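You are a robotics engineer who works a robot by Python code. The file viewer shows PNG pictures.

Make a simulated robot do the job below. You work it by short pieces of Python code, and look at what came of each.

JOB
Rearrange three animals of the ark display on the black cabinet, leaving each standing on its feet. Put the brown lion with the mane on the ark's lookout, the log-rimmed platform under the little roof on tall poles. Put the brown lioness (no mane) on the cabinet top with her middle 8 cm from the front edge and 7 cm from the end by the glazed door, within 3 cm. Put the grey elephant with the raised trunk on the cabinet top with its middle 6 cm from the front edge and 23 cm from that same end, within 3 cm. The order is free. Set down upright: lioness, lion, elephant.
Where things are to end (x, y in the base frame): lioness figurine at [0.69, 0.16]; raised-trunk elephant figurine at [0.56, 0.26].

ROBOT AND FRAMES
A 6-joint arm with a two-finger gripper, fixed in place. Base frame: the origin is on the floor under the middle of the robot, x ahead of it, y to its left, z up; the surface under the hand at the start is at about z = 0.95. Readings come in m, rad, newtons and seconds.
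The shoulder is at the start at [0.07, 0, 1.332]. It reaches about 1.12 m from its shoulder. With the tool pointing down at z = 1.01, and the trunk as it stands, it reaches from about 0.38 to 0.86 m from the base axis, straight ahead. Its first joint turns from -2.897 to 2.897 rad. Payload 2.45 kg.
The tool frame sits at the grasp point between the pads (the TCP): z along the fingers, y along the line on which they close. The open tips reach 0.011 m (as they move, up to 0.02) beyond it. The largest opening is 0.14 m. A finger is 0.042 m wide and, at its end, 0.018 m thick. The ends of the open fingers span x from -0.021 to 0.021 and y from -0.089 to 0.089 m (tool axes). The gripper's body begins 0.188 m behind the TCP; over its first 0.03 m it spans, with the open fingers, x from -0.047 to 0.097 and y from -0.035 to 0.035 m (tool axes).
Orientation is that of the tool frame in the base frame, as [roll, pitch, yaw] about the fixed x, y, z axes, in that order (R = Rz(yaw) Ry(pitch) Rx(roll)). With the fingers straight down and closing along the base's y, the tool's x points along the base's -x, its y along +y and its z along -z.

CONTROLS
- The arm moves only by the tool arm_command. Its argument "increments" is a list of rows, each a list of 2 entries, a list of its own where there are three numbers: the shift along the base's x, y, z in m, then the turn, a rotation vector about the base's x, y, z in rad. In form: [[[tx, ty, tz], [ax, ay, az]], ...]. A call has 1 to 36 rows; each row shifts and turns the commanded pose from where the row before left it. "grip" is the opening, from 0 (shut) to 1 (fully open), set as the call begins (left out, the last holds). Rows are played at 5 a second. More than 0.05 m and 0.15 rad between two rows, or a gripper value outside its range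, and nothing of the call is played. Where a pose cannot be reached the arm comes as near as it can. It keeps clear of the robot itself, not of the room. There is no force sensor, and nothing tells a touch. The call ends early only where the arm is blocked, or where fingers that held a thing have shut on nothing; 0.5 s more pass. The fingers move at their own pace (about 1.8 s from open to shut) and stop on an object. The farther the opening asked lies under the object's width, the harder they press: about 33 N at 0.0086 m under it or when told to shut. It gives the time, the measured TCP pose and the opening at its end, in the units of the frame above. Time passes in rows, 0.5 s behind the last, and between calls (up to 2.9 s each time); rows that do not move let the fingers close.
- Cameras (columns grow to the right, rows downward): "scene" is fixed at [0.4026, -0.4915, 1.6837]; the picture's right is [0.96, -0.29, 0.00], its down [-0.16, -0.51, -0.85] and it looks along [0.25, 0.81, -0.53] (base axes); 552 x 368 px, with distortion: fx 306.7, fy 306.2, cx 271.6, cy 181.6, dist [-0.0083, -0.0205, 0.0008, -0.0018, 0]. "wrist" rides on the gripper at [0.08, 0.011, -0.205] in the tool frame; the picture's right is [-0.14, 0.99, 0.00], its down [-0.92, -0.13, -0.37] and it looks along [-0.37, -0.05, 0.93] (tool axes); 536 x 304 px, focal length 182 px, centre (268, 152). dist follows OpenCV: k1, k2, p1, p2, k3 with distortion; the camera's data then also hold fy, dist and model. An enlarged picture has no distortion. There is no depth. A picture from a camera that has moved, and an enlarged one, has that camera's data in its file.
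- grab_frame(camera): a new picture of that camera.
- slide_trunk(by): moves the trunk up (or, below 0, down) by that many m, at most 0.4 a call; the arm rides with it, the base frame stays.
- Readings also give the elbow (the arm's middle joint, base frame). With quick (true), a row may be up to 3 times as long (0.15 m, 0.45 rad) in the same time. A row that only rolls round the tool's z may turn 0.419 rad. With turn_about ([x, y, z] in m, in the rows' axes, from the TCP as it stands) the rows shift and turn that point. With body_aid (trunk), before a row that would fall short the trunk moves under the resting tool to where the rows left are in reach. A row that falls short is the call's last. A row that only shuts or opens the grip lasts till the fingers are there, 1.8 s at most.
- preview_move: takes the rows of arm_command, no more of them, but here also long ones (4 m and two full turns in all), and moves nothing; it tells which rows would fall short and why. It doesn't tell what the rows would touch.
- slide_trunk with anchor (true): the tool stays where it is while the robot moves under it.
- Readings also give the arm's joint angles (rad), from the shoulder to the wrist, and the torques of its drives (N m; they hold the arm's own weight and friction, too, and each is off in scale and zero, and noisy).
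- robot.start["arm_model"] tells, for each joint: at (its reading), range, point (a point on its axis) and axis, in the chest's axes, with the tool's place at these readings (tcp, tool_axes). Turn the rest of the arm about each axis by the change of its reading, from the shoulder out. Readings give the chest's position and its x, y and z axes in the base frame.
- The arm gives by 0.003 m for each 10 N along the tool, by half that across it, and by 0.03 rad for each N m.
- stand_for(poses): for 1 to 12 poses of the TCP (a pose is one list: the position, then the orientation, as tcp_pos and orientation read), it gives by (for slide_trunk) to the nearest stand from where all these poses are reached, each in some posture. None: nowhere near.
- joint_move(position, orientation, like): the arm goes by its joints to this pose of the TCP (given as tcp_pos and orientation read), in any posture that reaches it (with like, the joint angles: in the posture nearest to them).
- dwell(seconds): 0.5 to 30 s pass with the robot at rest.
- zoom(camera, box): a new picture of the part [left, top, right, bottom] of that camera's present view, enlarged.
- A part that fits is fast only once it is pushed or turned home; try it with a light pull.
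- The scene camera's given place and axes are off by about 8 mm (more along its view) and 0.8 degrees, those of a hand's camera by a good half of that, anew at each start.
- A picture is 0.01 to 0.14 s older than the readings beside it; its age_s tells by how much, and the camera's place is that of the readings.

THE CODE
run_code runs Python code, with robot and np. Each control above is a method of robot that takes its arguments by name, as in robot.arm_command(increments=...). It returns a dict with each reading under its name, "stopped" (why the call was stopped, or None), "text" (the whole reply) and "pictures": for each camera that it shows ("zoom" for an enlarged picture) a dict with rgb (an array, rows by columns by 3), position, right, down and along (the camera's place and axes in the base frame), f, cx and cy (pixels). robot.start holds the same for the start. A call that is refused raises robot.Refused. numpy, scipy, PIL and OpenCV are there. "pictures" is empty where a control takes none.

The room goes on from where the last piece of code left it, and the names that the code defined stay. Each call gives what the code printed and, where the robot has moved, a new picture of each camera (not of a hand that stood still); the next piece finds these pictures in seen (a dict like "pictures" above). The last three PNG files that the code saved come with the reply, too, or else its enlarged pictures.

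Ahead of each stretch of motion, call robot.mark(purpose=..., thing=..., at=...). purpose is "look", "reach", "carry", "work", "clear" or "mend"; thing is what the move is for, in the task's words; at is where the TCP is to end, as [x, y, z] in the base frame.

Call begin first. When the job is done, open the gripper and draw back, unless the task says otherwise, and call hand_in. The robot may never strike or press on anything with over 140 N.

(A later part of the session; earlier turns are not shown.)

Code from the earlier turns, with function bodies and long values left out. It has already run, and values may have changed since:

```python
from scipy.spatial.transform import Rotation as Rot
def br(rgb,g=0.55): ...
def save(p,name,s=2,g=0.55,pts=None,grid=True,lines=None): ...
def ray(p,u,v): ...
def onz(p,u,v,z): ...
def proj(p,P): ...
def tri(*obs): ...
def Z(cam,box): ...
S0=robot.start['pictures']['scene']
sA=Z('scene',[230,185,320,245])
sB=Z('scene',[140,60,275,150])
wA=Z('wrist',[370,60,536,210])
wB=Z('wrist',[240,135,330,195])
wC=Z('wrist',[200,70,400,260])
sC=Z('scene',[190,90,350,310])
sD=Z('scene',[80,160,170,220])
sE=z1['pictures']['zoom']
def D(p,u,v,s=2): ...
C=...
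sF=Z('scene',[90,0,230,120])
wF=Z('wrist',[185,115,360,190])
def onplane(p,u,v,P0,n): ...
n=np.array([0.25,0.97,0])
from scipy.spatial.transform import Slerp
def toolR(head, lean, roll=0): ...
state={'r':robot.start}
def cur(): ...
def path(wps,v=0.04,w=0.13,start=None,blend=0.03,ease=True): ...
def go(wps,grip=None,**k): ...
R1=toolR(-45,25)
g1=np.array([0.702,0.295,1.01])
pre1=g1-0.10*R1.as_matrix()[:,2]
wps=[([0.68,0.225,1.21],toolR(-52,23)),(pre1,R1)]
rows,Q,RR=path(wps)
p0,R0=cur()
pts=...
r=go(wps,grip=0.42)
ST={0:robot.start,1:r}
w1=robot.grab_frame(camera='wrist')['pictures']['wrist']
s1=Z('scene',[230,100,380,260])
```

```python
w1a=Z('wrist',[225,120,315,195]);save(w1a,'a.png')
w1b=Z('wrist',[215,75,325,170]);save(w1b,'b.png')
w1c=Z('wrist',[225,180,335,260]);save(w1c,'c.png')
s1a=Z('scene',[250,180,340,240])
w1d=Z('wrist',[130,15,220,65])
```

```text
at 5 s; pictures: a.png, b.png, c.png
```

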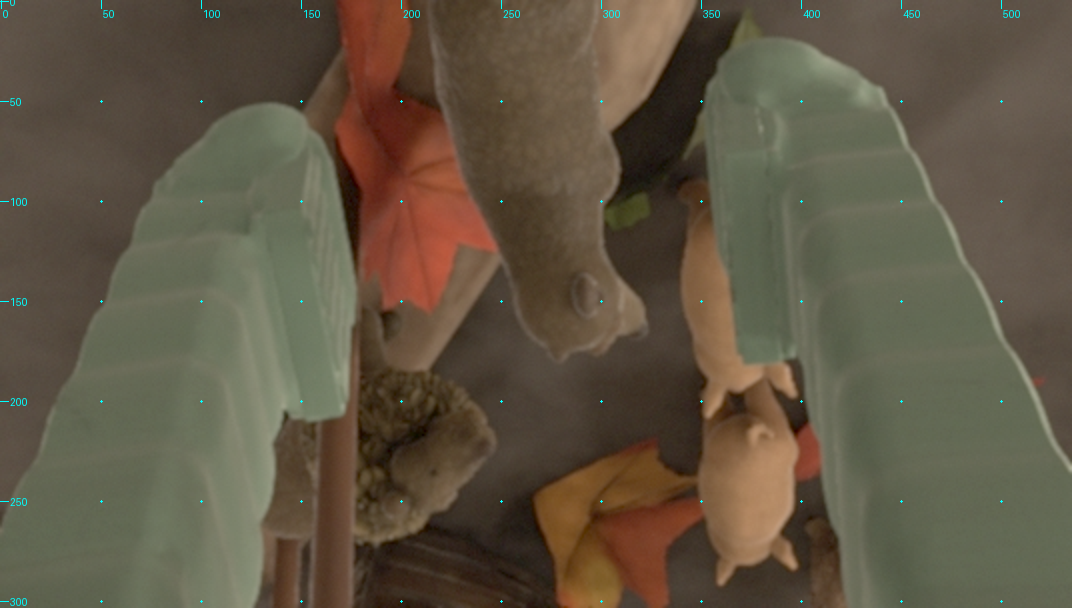

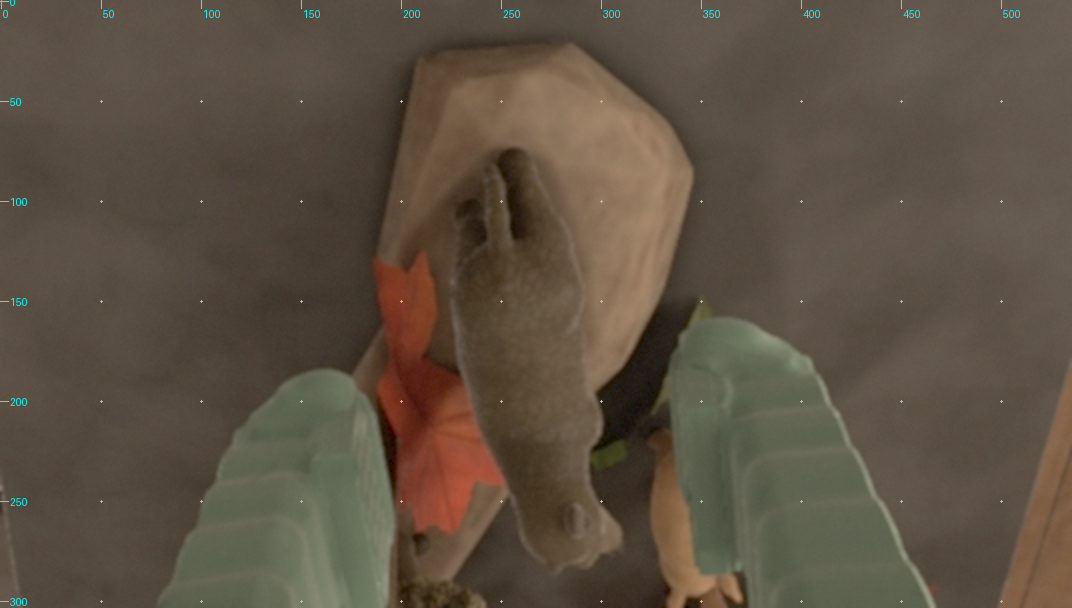

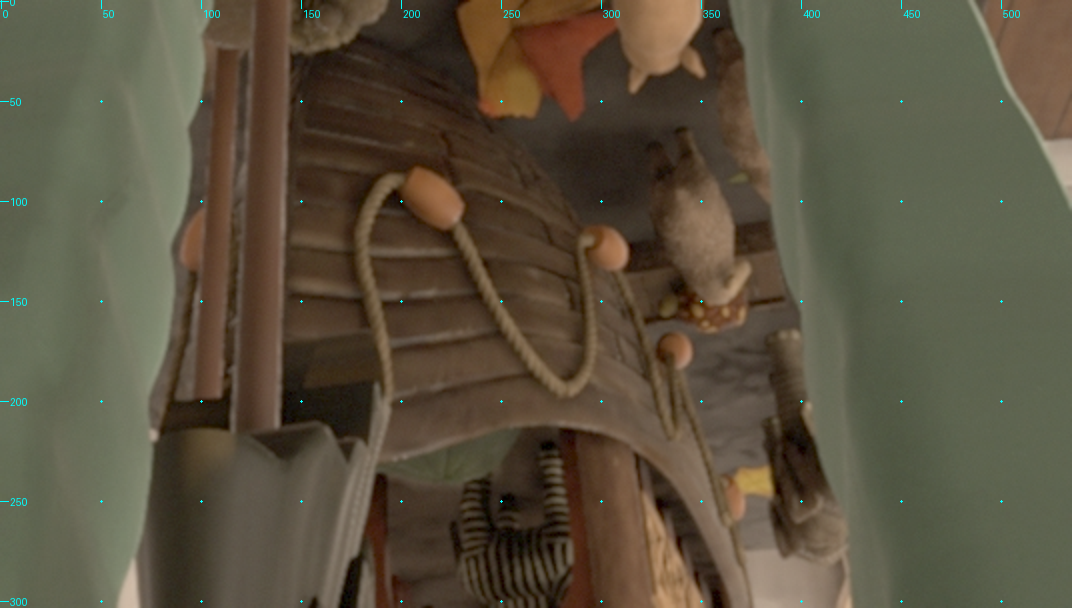

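```python
p1,Rr1=cur()
pts=[p1+Rr1.apply(q) for q in [(0.021,0.04,0.019),(-0.021,0.04,0.019),(0,0,0)]]
save(s1a,'a.png',pts=pts);save(w1d,'b.png')
s1b=Z('scene',[165,160,270,230]);save(s1b,'c.png')
```

```text
at 5 s; pictures: a.png, b.png, c.png
```

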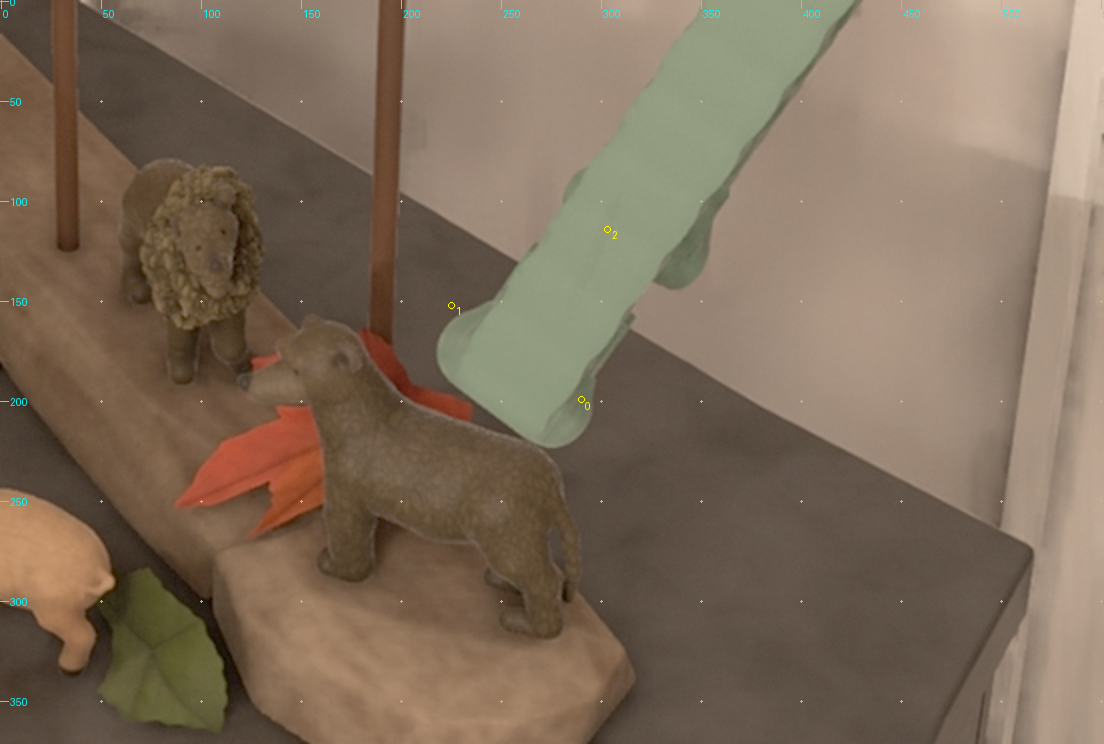

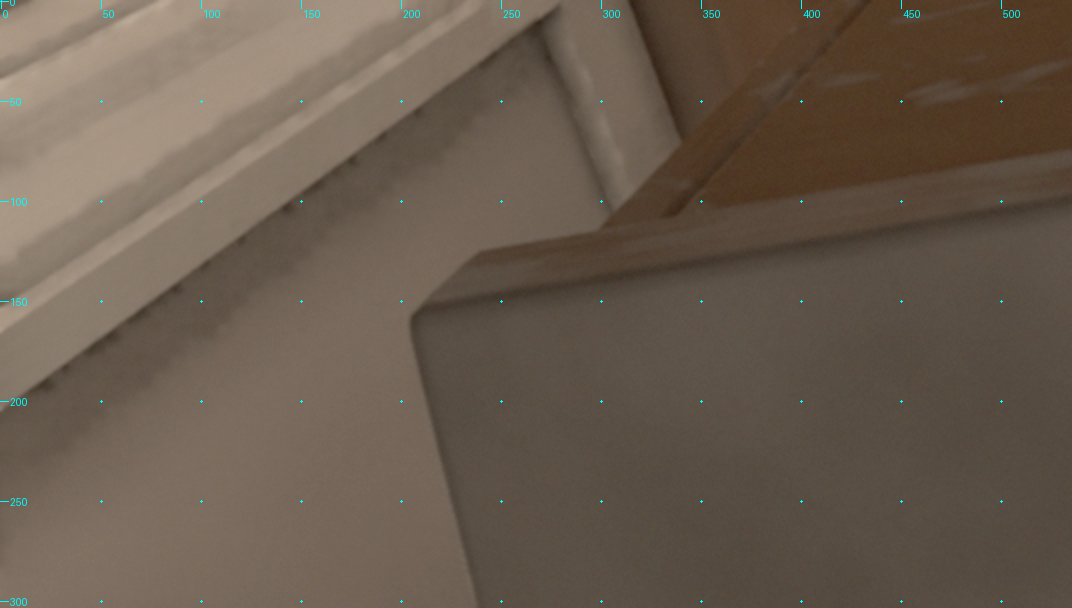

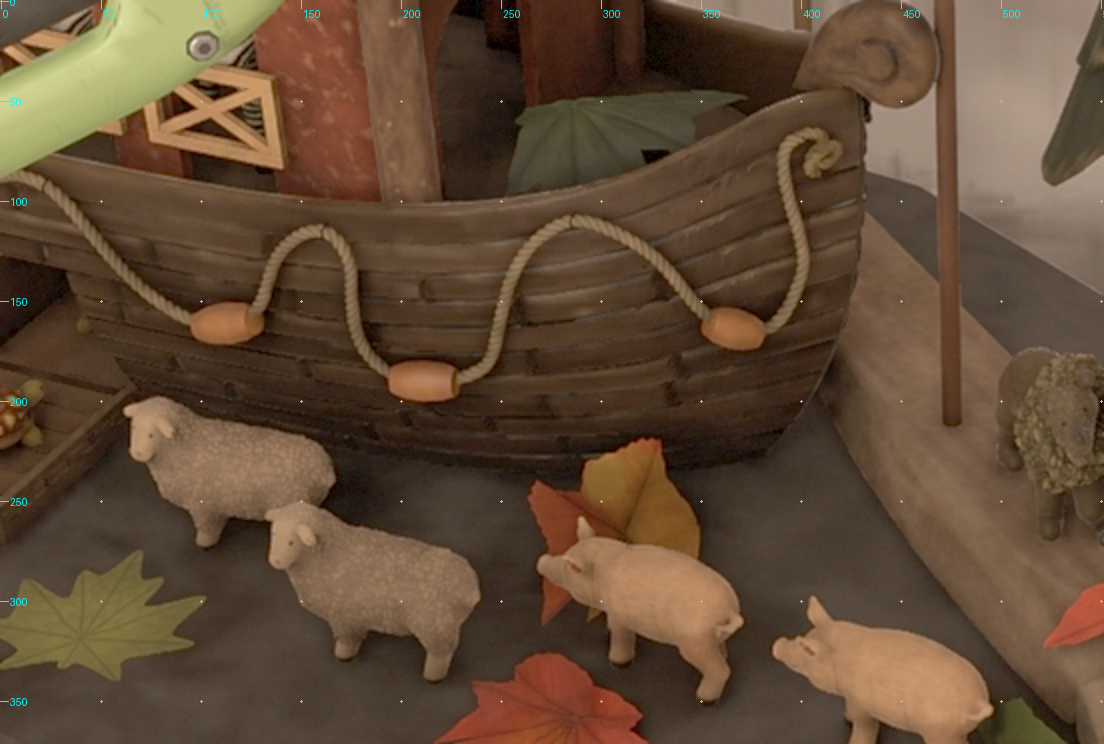

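```python
from scipy.optimize import least_squares
C['cabBR']=[D(s1a,1033,549),D(wC,440,443),D(w1d,411,318)]
C['lionnose'].append(D(w1a,487,440))
C['lionessnose'].append(D(w1a,643,331))
C['bead1']=[D(s1b,734,329),D(wB,798,104),D(w1c,432,198)]
C['bead2']=[D(s1b,423,381),D(wF,800,62),D(w1c,606,248)]
C['bead3']=[D(s1b,227,323),D(wA,220,132),D(w1c,675,350)]
C['pig1tail']=[D(s1b,732,625),D(wF,587,220),D(w1a,759,431)]
C['pig1earR']=[D(s1b,582,518),D(wF,684,147),D(w1a,720,583)]
C['pig2earR']=[D(sA,151,389),D(wB,494,114),D(w1a,708,416)]
C['lsEarL']=[D(sA,588,292),D(w1a,586,293)]
C['lsEarR']=[D(sA,557,258),D(w1a,558,355)]
C['leaf3']=[D(sA,717,345),D(wB,372,524),D(w1b,375,258)]
def isS(p): return np.linalg.norm(np.array(p['position'])-S0['position'])<1e-3
def corr(p,x):
    e=x[:6] if isS(p) else x[6:12]
    M=np.array([p['right'],p['down'],p['along']]).T
    M2=M@Rot.from_rotvec(e[3:]).as_matrix()
    q=dict(p);q['position']=p['position']+M@e[:3];q['right'],q['down'],q['along']=M2.T
    return q
def pose(r): return np.array(r['tcp_pos']),Rot.from_euler('xyz',r['orientation'])
def lobe(r,sx,sy,g):
    w=r['grip_width']/2
    y=w+0.009+g[1]; z=0.011+g[2]-0.009*((y-0.015)/(0.079-0.015))**2
    p,R=pose(r); return p+R.apply([sx*(0.012+g[0]),sy*y,z])
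TO=[(ST[0],1,-1,D(sF,619,672)),(ST[0],-1,-1,D(sF,690,671)),(ST[1],-1,1,D(s1a,476,354)),(ST[1],1,1,D(s1a,554,408)),(ST[1],1,-1,D(s1a,674,254)),
(ST[0],1,-1,D(wF,108,268)),(ST[0],1,1,D(wF,908,165)),(ST[1],1,-1,D(w1a,262,152)),(ST[1],1,1,D(w1a,770,88))]
def BA():
    keys=list(C); X0=np.concatenate([tri(*C[k])[0] for k in keys])
    sig=np.array([.006,.006,.01,.01,.01,.01,.003,.003,.005,.006,.006,.006,.002,.002,.002])
    def res(x):
        out=list(x[:15]/sig)
        cache={}
        def cc(p):
            if id(p) not in cache: cache[id(p)]=corr(p,x)
            return cache[id(p)]
        for i,k in enumerate(keys):
            P=x[15+3*i:18+3*i]
            for p,u,v in C[k]:
                q=cc(p);dist=(P-q['position'])@q['along']
                out+=list((proj(q,P)-[u,v])/q['f']*dist/0.001)
        for r,sx,sy,(p,u,v) in TO:
            q=cc(p);P=lobe(r,sx,sy,x[12:15]);dist=(P-q['position'])@q['along']
            out+=list((proj(q,P)-[u,v])/q['f']*dist/(0.001 if isS(p) else 0.002))
        return np.array(out)
    s=least_squares(res,np.concatenate([np.zeros(15),X0]),loss='soft_l1',f_scale=1.5,x_scale=0.01)
    x=s.x;print('cal',x[:15],'cost',s.cost)
    PT={k:x[15+3*i:18+3*i] for i,k in enumerate(keys)}
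    rr=s.fun[15:];j=0
    for k in keys:
        n=2*len(C[k]);print(k,PT[k],np.round(rr[j:j+n],1));j+=n
    print(np.round(rr[j:],1))
    return x[:15],PT
cal,PT=BA()
def K(p,u,v,s=2): return (corr(p,cal),u/s-.5,v/s-.5)
```

```text
cal [-0.0007 -0.0011  0.0108  0.0091  0.0039 -0.008  -0.0009  0.0048 -0.003
 -0.005   0.0033  0.0009  0.0007  0.0013  0.0025] cost 85.18044438576658
pigsnout [0.5525 0.377  0.9756] [ 0.2 -0.1 -0.1 -0.2]
pigtail [0.6113 0.3163 0.9837] [ 0.2 -0.1 -0.1 -0.2]
polebase [0.6438 0.4913 0.9741] [ 0. -0. -0. -0.]
leaf1 [0.6403 0.3517 0.9761] [ 0.5 -0.3 -0.1 -0.6]
leaf2 [0.6584 0.333  0.9759] [ 0.4 -0.2 -0.1 -0.4]
lionnose [0.6576 0.372  1.0444] [-2.   1.2 -0.1  1.9 -0.5  0.3]
lionessnose [0.6516 0.3217 1.0425] [-0.1 -0.3 -0.7 -0.3 -0.7  0. ]
lp1 [0.4705 0.6748 1.2474] [ 0.2 -0.1 -0.1 -0.2]
lp2 [0.5135 0.6416 1.2476] [ 0.5 -0.4 -0.1 -0.7]
roofFL [0.4338 0.655  1.415 ] [-0.3  0.2  0.1  0.3]
roofFR [0.5076 0.6006 1.4143] [-0.4  0.4  0.1  0.5]
roofBR [0.5443 0.6506 1.4153] [-0.1  0.1  0.   0.1]
tree3tip [0.7036 0.3609 1.3386] [-0.2  0.3  0.1  0.3]
tree1tip [0.6343 0.6392 1.2684] [-0.4  0.4  0.1  0.5]
tuskR [0.1947 0.5968 1.0023] [ 0. -0. -0. -0.]
tuskL [0.212  0.6175 1.002 ] [ 0.1 -0.  -0.  -0.1]
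trunk [0.2007 0.6082 1.047 ] [-0.1  0.   0.   0.1]
ramp [0.2423 0.5909 0.9651] [-0.5  0.1  0.1  0.5]
cabBR [0.893  0.2943 0.9453] [-1.   0.5  0.4  1.3  0.2 -0.3]
hroofFR [0.3877 0.6152 1.2723] [ 0.1 -0.  -0.  -0.1]
hroofBR [0.4563 0.7097 1.2721] [-0.1  0.1  0.   0.1]
beak [0.3905 0.5848 1.2315] [ 0.1 -0.  -0.  -0.1]
bead1 [0.5622 0.4871 1.0352] [-0.1 -0.3 -0.1 -0.1 -0.  -0.2]
bead2 [0.4524 0.5135 1.0161] [ 0.1 -0.2  0.4  0.1  0.5 -0.3]
bead3 [0.3872 0.5445 1.0336] [-0.2 -0.   0.3  0.4  0.3 -0.2]
pig1tail [0.5385 0.3837 0.9845] [ 0.3 -0.7 -0.3 -0.6 -0.1 -0.4]
pig1earR [0.4978 0.4464 0.9935] [ 0.2 -0.7 -0.5 -0.6 -0.2 -0.3]
pig2earR [0.5661 0.38   0.9929] [ 0.1 -0.6 -0.6 -0.6 -0.4 -0.2]
lsEarL [0.6773 0.3115 1.0523] [ 0.2  0.5 -0.1  0.6]
lsEarR [0.6727 0.3267 1.0553] [-0.1 -0.3  0.1 -0.3]
leaf3 [0.7387 0.3117 0.9983] [20.2 18.1  1.7  0.6  2.1  8.3]
[ 0.5  0.9 -1.4 -1.   0.1 -0.8  0.4  0.4 -0.1 -0.2 -0.4 -0.9 -0.  -1.4
 -0.   0.6 -0.3  0.2]
at 5 s; pictures: none, as the robot has not moved
```

```python
del C['leaf3']
cal,PT=BA()
print('FL foot',tri(K(sA,585,505),K(wB,355,374)))
print('RL foot',tri(K(sA,770,562),K(wB,280,468)), tri(K(sA,797,572),K(w1b,512,150)))
print('tailroot',tri(K(sA,800,412),K(w1b,500,250)))
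for a,b,row in [(452,582,295),(458,583,350),(472,598,400),(490,597,440)]:
    A=onz(*K(w1b,a,row+8),1.017);B=onz(*K(w1b,b,row-8),1.017);print((A+B)/2,np.linalg.norm(A-B))
n=np.array([.707,.707,0])
for nm,uv in {'back':(720,368),'belly':(680,478),'rump':(805,420),'chest':(568,400)}.items(): print(nm,onplane(*K(sA,*uv),[0.70,0.30,0],n))
print('FR',onz(*K(sC,838,842,2.5),0.947),'FL',onz(*K(sE,188,489,2.5),0.947))
print('t3 pole',tri(K(s1a,385,150),K(w1a,337,500)),tri(K(s1,446,333),K(w1c,257,428)))
```

```text
cal [-0.0005 -0.0004  0.01    0.0101  0.0037 -0.0077 -0.0013  0.0044 -0.0043
 -0.0055  0.0036  0.0025  0.0008  0.0014  0.0023] cost 17.618446686844372
pigsnout [0.5524 0.377  0.976 ] [ 0.2 -0.1 -0.  -0.2]
pigtail [0.6112 0.3161 0.9841] [ 0.1 -0.1 -0.  -0.2]
polebase [0.6438 0.4913 0.9747] [ 0.1 -0.  -0.  -0.1]
leaf1 [0.6402 0.3516 0.9766] [ 0.5 -0.3 -0.1 -0.5]
leaf2 [0.6583 0.3328 0.9765] [ 0.3 -0.2 -0.1 -0.4]
lionnose [0.658  0.372  1.0445] [-1.6  1.5  0.   2.1 -0.4  0.4]
lionessnose [0.6517 0.3216 1.0426] [-0.  -0.1 -0.5 -0.3 -0.5  0.2]
lp1 [0.4705 0.6752 1.2481] [ 0.2 -0.1 -0.1 -0.2]
lp2 [0.5135 0.6419 1.2483] [ 0.6 -0.4 -0.1 -0.7]
roofFL [0.4337 0.6556 1.4157] [-0.3  0.2  0.1  0.3]
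roofFR [0.5076 0.601  1.415 ] [-0.3  0.4  0.1  0.5]
roofBR [0.5444 0.6509 1.4161] [-0.  0.  0.  0.]
tree3tip [0.7036 0.3604 1.3392] [-0.2  0.2  0.   0.2]
tree1tip [0.6344 0.6393 1.2691] [-0.3  0.3  0.1  0.4]
tuskR [0.1944 0.5975 1.0026] [-0.  0.  0.  0.]
tuskL [0.2117 0.6182 1.0023] [ 0.1 -0.  -0.  -0.1]
trunk [0.2003 0.609  1.0473] [-0.1  0.   0.   0.1]
ramp [0.242  0.5916 0.9654] [-0.5  0.1  0.1  0.5]
cabBR [0.8936 0.2938 0.9455] [-0.3  0.8  0.4  1.5  0.4  0.1]
hroofFR [0.3875 0.6157 1.2728] [ 0. -0. -0. -0.]
hroofBR [0.4562 0.7102 1.2728] [-0.1  0.1  0.   0.1]
beak [0.3903 0.5852 1.232 ] [ 0. -0. -0. -0.]
bead1 [0.5623 0.4874 1.0354] [ 0.1 -0.2  0.1 -0.   0.2 -0.2]
bead2 [0.4523 0.5139 1.0163] [ 0.2 -0.1  0.5  0.1  0.6 -0.3]
bead3 [0.3871 0.545  1.0339] [-0.2 -0.1  0.4  0.4  0.4 -0.3]
pig1tail [0.5385 0.3838 0.9846] [ 0.4 -0.5 -0.2 -0.6  0.  -0.3]
pig1earR [0.4977 0.4467 0.9936] [ 0.3 -0.6 -0.4 -0.5 -0.2 -0.2]
pig2earR [0.5661 0.3801 0.993 ] [ 0.2 -0.4 -0.5 -0.6 -0.3 -0.1]
lsEarL [0.6774 0.3117 1.0523] [ 0.3  0.7 -0.1  0.8]
lsEarR [0.6728 0.3269 1.0552] [-0.1 -0.1  0.  -0.1]
[ 0.6  0.9 -1.2 -0.9  0.1 -0.8  0.5  0.5  0.  -0.2 -0.1 -0.7 -0.  -1.2
  0.1  0.8 -0.2  0.4]
FL foot (array([0.6779, 0.311 , 0.9776]), [0.0004, 0.0004])
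RL foot (array([0.7197, 0.2732, 0.9764]), [0.0006, 0.0006]) (array([0.7268, 0.2679, 0.9754]), [0.0005, 0.0005])
tailroot (array([0.7298, 0.2734, 1.0242]), [0.0042, 0.0042])
[0.7177 0.2815 1.017 ] 0.033429376814451066
[0.7059 0.2953 1.017 ] 0.03360342864835245
[0.6917 0.3071 1.017 ] 0.03531765061786963
[0.6801 0.3179 1.017 ] 0.031166629245100087
back [0.7092 0.2908 1.0352]
belly [0.7016 0.2984 0.9918]
rump [0.7278 0.2722 1.0269]
chest [0.676  0.324  1.0062]
FR [0.6777 0.0527 0.947 ] FL [-0.1938  0.9346  0.947 ]
t3 pole (array([0.7056, 0.3619, 1.0842]), [0.0004, 0.0004]) (array([0.7062, 0.3613, 1.1694]), [0.0021, 0.0021])
at 5 s; pictures: none, as the robot has not moved
```

```python
g1=np.array([0.7035,0.2962,1.017])
robot.mark(purpose='reach',thing='lioness figurine',at=g1.tolist())
r=go([(g1,R1)],v=0.022)
def grip(g,n=1):
    r=robot.arm_command(increments=[[[0,0,0],[0,0,0]]]*n,grip=g);state['r']=r;print(r['text']);return r
ST[2]=r
w2a=Z('wrist',[205,100,335,200])
s2a=Z('scene',[240,190,330,250])
save(w2a,'a.png');save(s2a,'b.png')
```

```text
6 rows clock: 6.8
tcp_pos: [0.7027, 0.2954, 1.0161]
orientation: [-3.141, 0.436, -0.783]
grip_width: 0.0589
joint angles: [-0.269, 1.178, 0.0, 0.892, 0.389, 1.318, -2.234]
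joint torques: [-0.48, -29.35, -1.04, -7.01, 0.56, 0.41, 0.0]
elbow: [0.4537, 0.1051, 1.4521]
joints allow a turn about the tool's z of: [5.236, -0.698]
trunk travel left (down, up): [-0.142, 0.088]
chest position: [0.0397, 0.0001, 1.3323]
chest axes: [[1.0, 0.0, 0.0], [0.0, 1.0, 0.0], [0.0, 0.0, 1.0]]
at 7 s; pictures: scene, wrist, a.png, b.png
```

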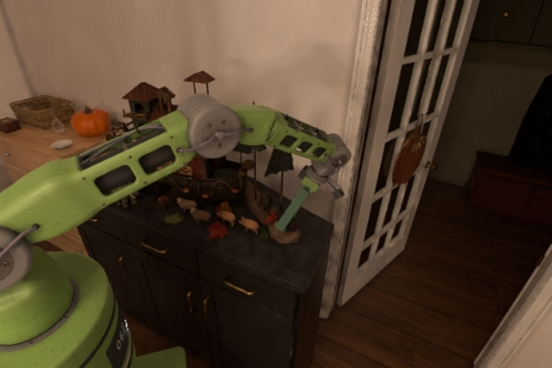

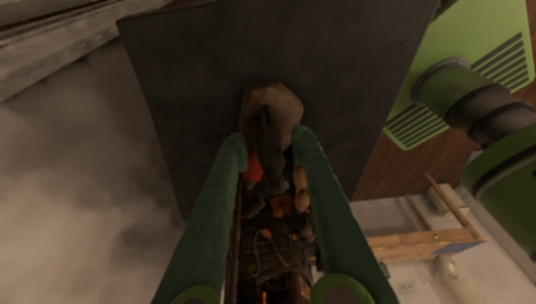

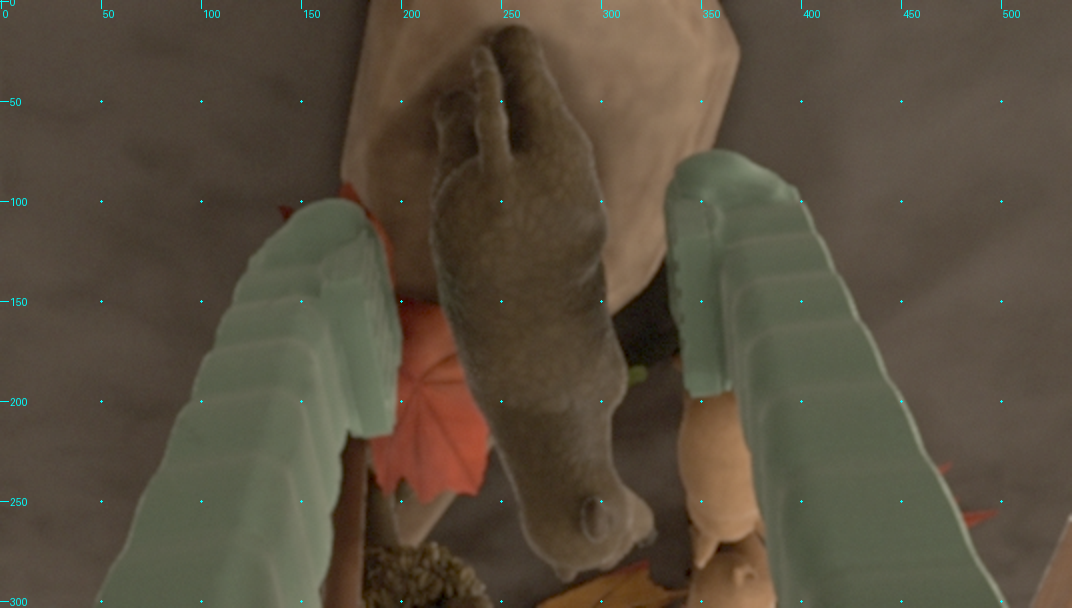

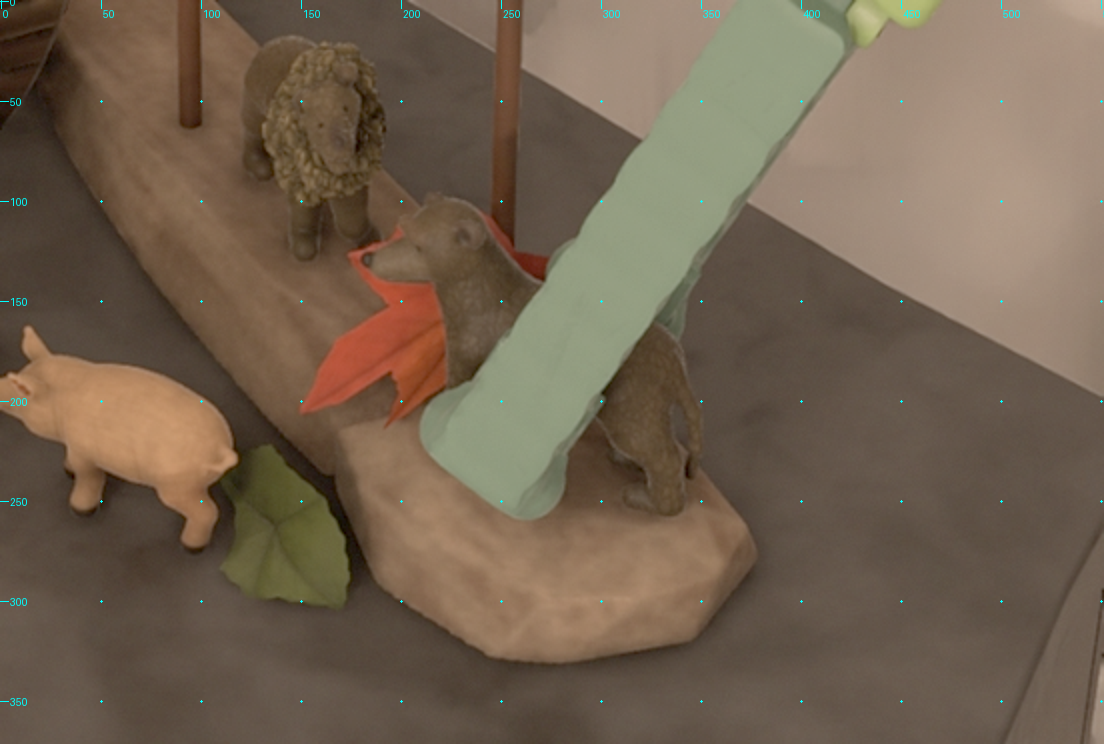

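```python
w2b=Z('wrist',[220,112,290,165]);save(w2b,'a.png',g=0.45)
w2c=Z('wrist',[220,150,290,203]);save(w2c,'b.png',g=0.45)
print(tri(K(wB,372,524),K(w1b,375,258)),tri(K(wB,372,524),K(w1b,423,250)))
print(tri(K(s2a,300,412),K(w2a,478,493)),tri(K(s2a,347,255),K(w2a,388,500)))
w2d=Z('wrist',[220,185,290,238]);save(w2d,'c.png',g=0.45)
```

```text
(array([0.7434, 0.3092, 0.9899]), [0.0001, 0.0001]) (array([0.7377, 0.3043, 0.992 ]), [0.0062, 0.0062])
(array([0.6441, 0.3785, 0.971 ]), [0.0216, 0.0216]) (array([0.6684, 0.3999, 0.9888]), [0.0051, 0.0051])
at 7 s; pictures: a.png, b.png, c.png
```

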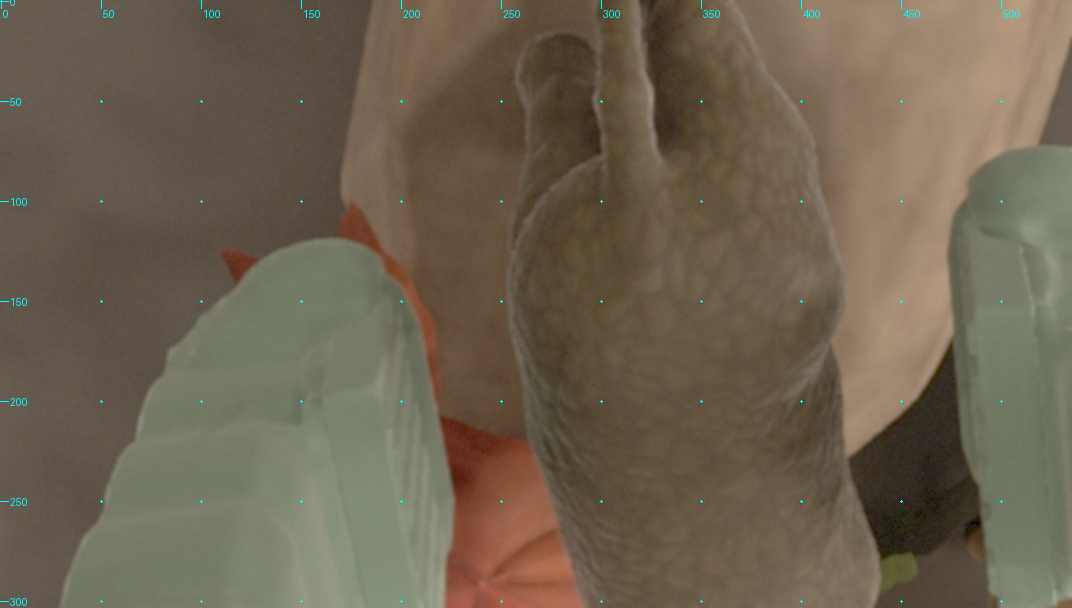

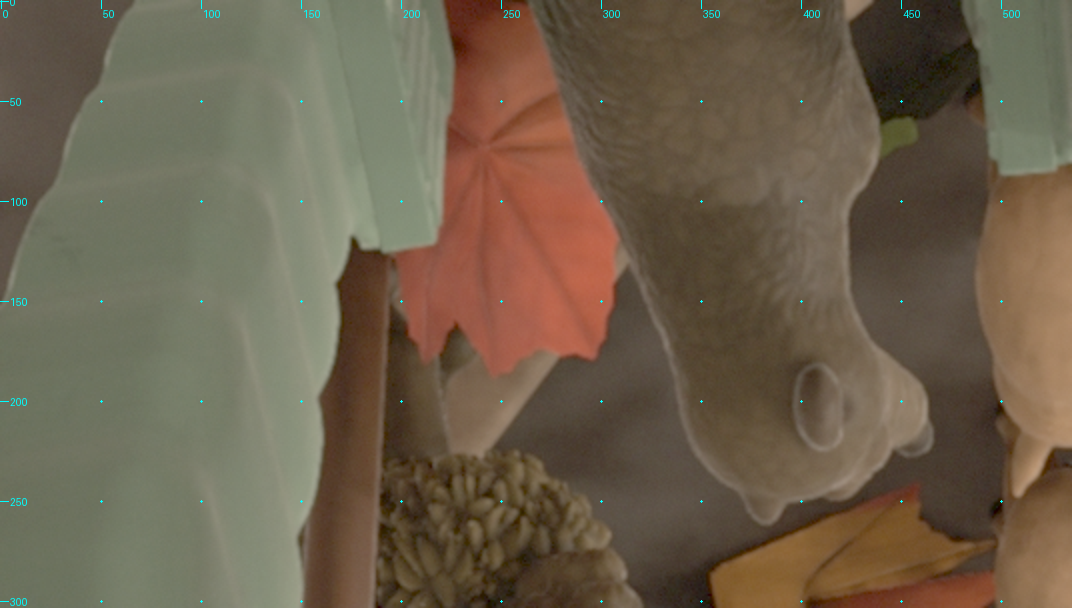

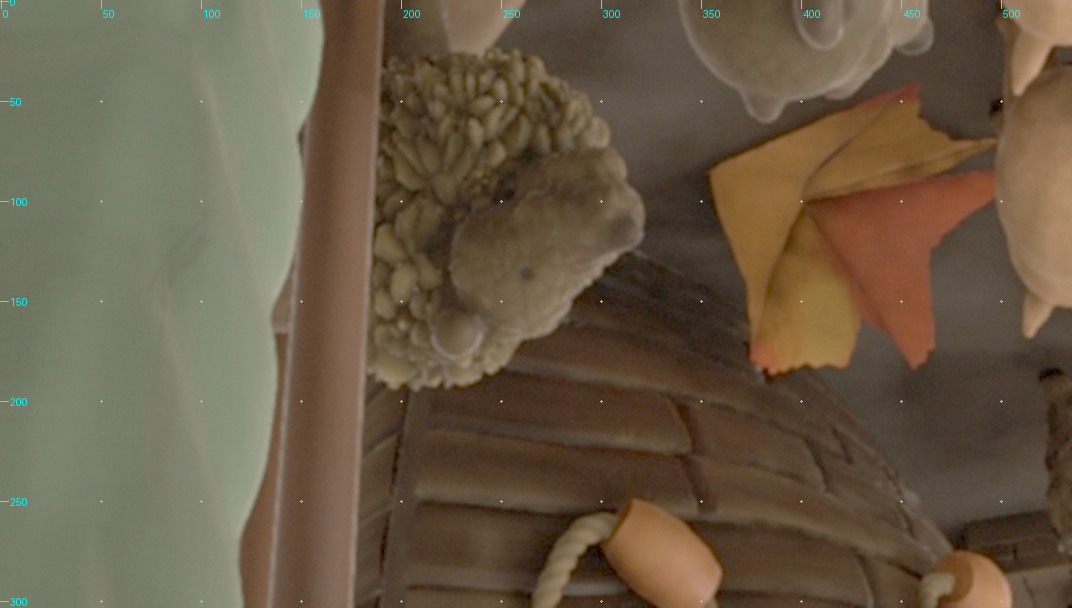

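```python
robot.mark(purpose='reach',thing='lioness figurine',at=[0.7037,0.2964,1.020])
r=robot.arm_command(increments=[[[0.001,0.001,0.004],[0,0,0]]]+[[[0,0,0],[0,0,0]]]*4,grip=0.15);state['r']=r;print(r['text']);ST[3]=r
w3a=Z('wrist',[205,100,335,200])
s3a=Z('scene',[240,190,330,250])
save(w3a,'a.png');save(s3a,'b.png')
```

```text
clock: 7.8
tcp_pos: [0.7046, 0.2963, 1.0206]
orientation: [-3.141, 0.436, -0.783]
grip_width: 0.0335
joint angles: [-0.269, 1.171, 0.0, 0.894, 0.389, 1.323, -2.232]
joint torques: [-0.05, -28.2, -0.91, -7.35, 0.39, 0.51, 0.05]
elbow: [0.4569, 0.1058, 1.4562]
joints allow a turn about the tool's z of: [5.236, -0.698]
trunk travel left (down, up): [-0.142, 0.088]
chest position: [0.0397, 0.0001, 1.3323]
chest axes: [[1.0, 0.0, 0.0], [0.0, 1.0, 0.0], [0.0, 0.0, 1.0]]
at 8 s; pictures: scene, wrist, a.png, b.png
```

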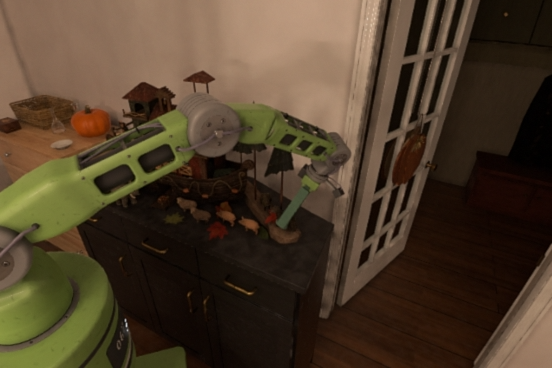

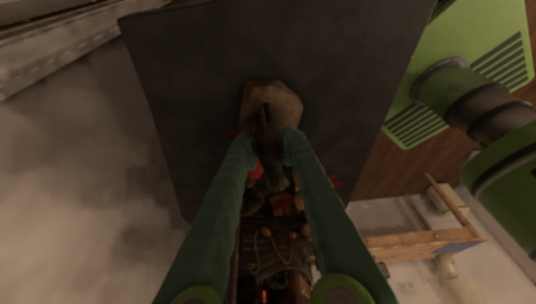

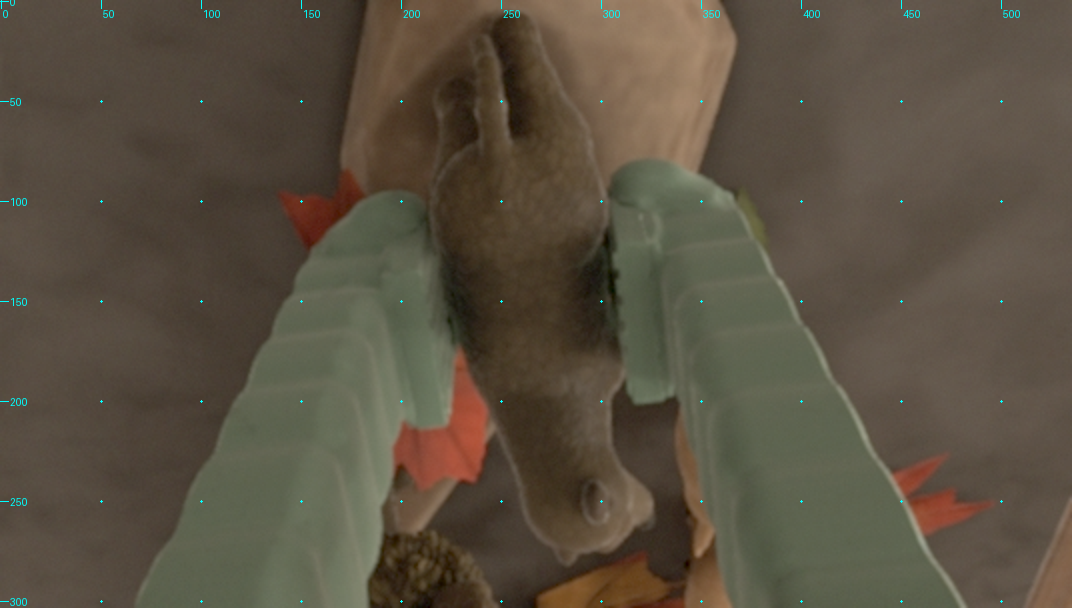

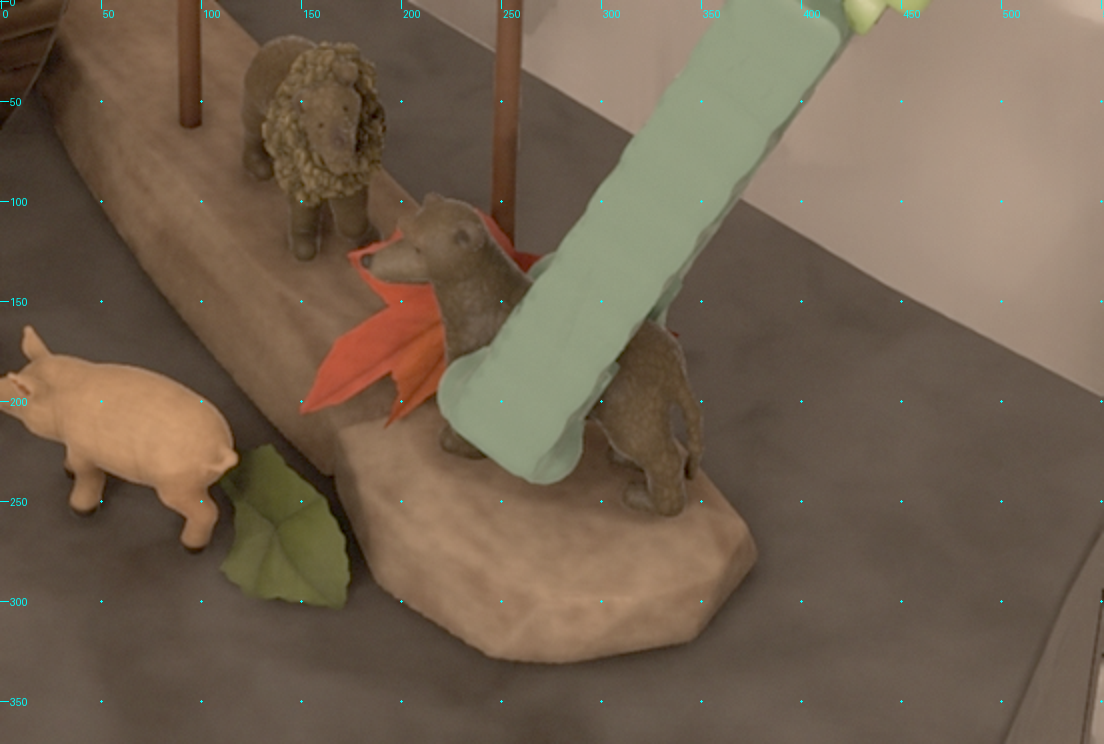

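```python
robot.mark(purpose='carry',thing='lioness figurine',at=[0.693,0.155,0.995])
r=go([([0.707,0.288,1.055],R1),([0.693,0.158,1.05],R1),([0.693,0.155,1.008],R1)],v=[0.02,0.035,0.02]);ST[4]=r
w4=robot.grab_frame(camera='wrist')['pictures']['wrist']
w4a=Z('wrist',[205,90,335,200])
s4a=Z('scene',[245,220,340,295])
s4b=Z('scene',[230,185,320,245])
save(w4,'a.png');save(s4a,'b.png');save(s4b,'c.png')
```

```text
9 rows clock: 10.2
tcp_pos: [0.6922, 0.1532, 1.0104]
orientation: [3.139, 0.434, -0.792]
grip_width: 0.0297
joint angles: [-0.08, 1.08, 0.0, 1.119, 0.344, 1.253, -2.429]
joint torques: [-0.2, -28.49, -1.25, -6.85, 0.44, 0.56, 0.04]
elbow: [0.4572, 0.0285, 1.4934]
joints allow a turn about the tool's z of: [5.411, -0.524]
trunk travel left (down, up): [-0.142, 0.088]
chest position: [0.0396, -0.0, 1.3324]
chest axes: [[1.0, 0.0, 0.0001], [0.0, 1.0, 0.0], [-0.0001, 0.0, 1.0]]
at 10 s; pictures: scene, wrist, a.png, b.png, c.png
```

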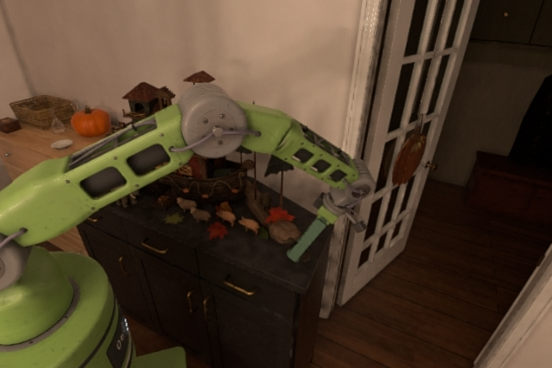

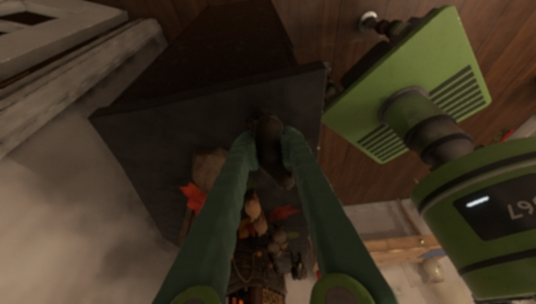

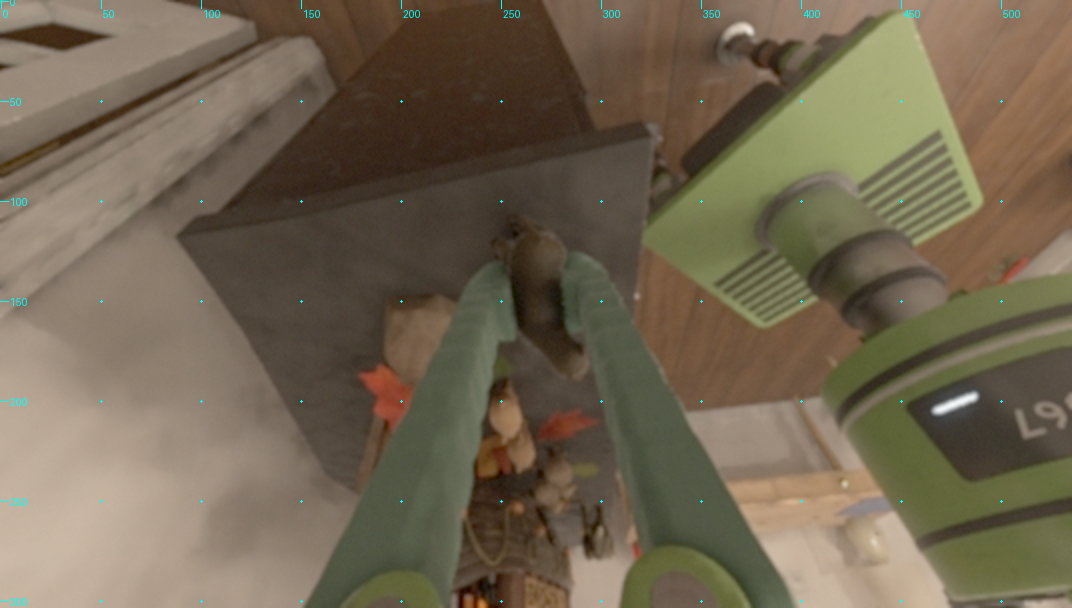

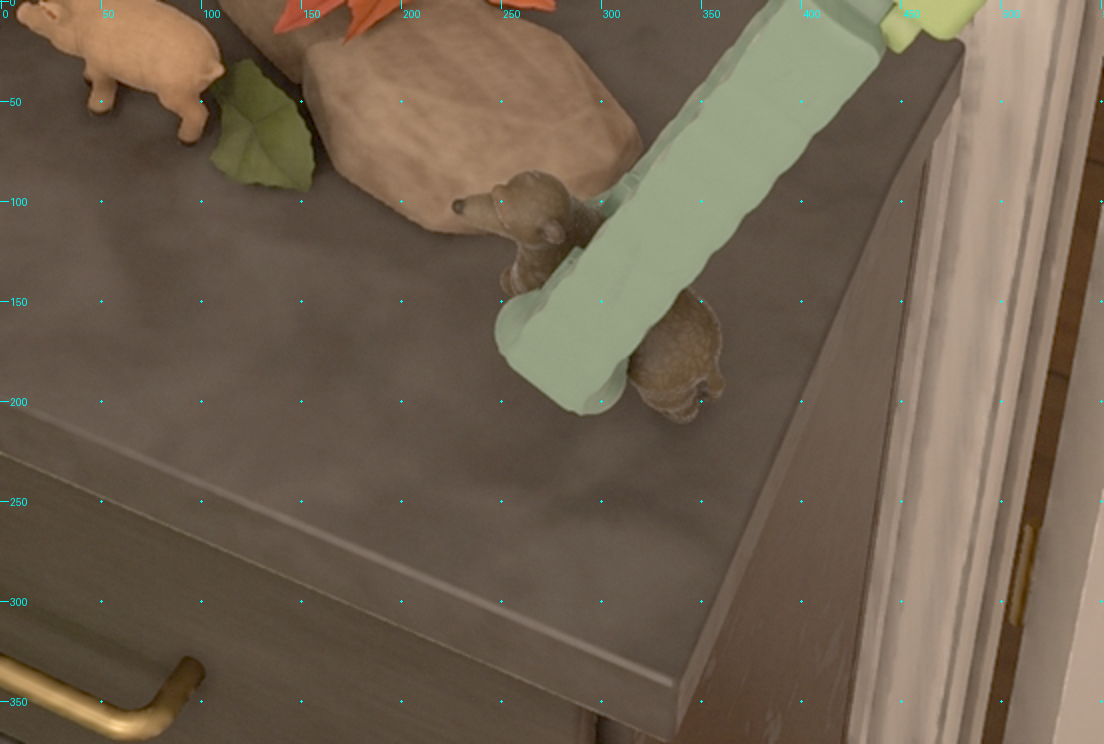

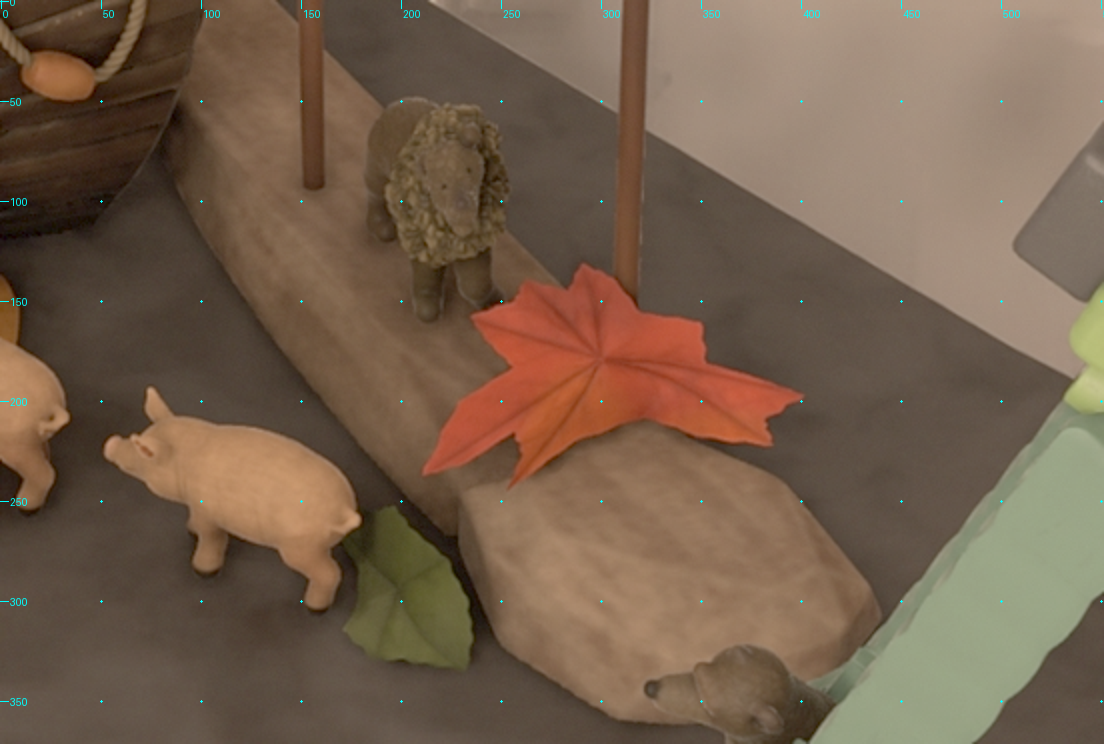

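```python
save(w4a,'a.png',g=0.45)
w4b=Z('wrist',[225,100,315,151]);save(w4b,'b.png',g=0.45)
w4c=Z('wrist',[230,150,320,201]);save(w4c,'c.png',g=0.45)
s4c=Z('scene',[255,220,345,280])
```

```text
at 10 s; pictures: a.png, b.png, c.png
```

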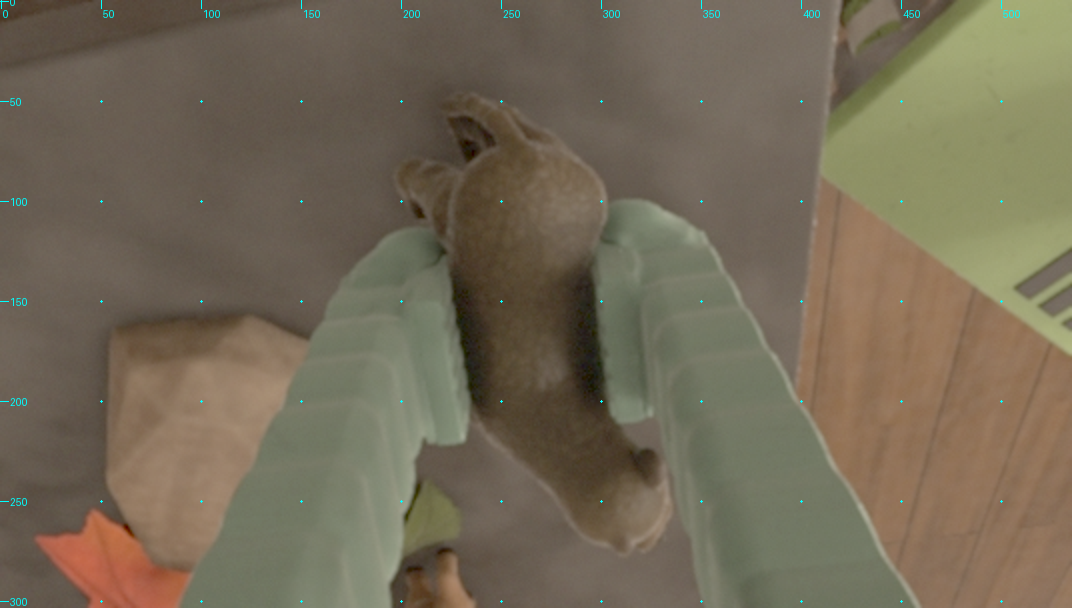

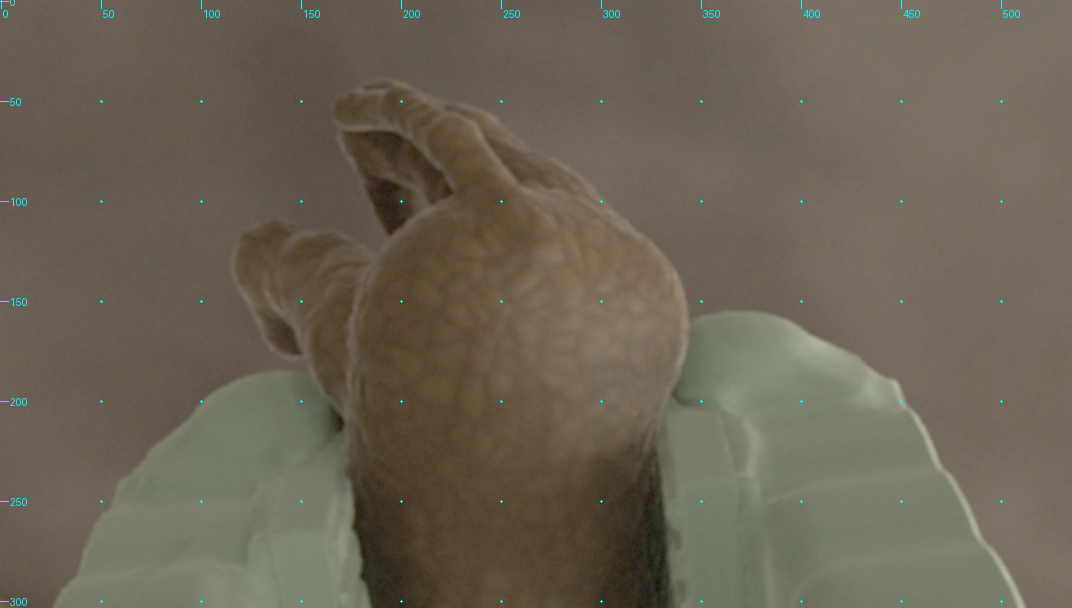

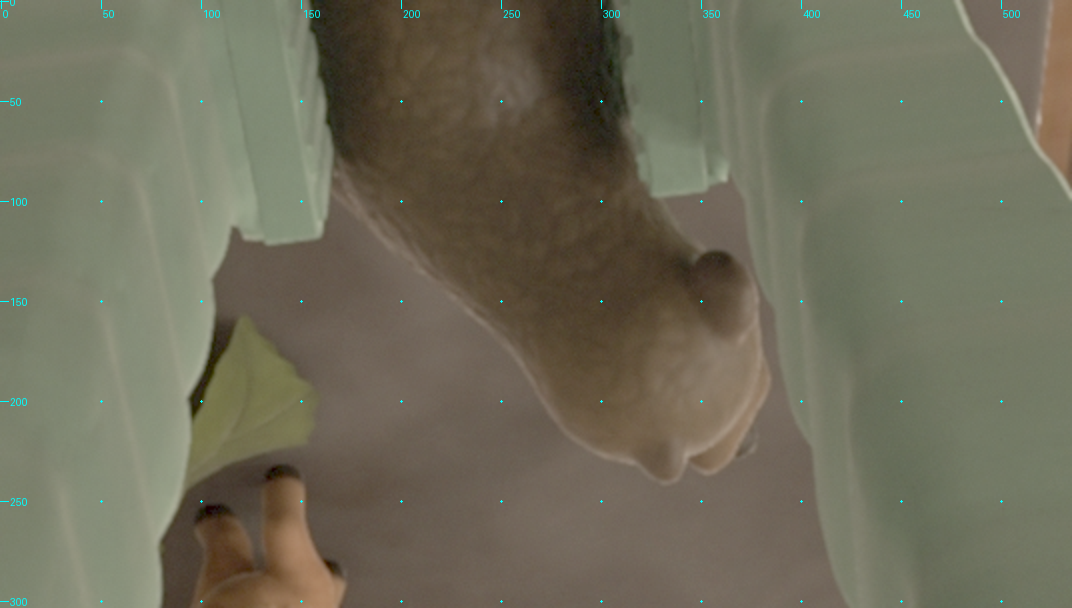

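```python
def crop(p,box):
    q=dict(p);l,t,r_,b=box;q['rgb']=p['rgb'][t:b,l:r_];q['cx']=p['cx']-l;q['cy']=p['cy']-t;return q
s4cc=crop(s4c,(180,80,400,240));save(s4cc,'a.png',s=5)
sAc=crop(sA,(220,110,440,300));save(sAc,'b.png',s=5)
```

```text
at 10 s; pictures: a.png, b.png
```

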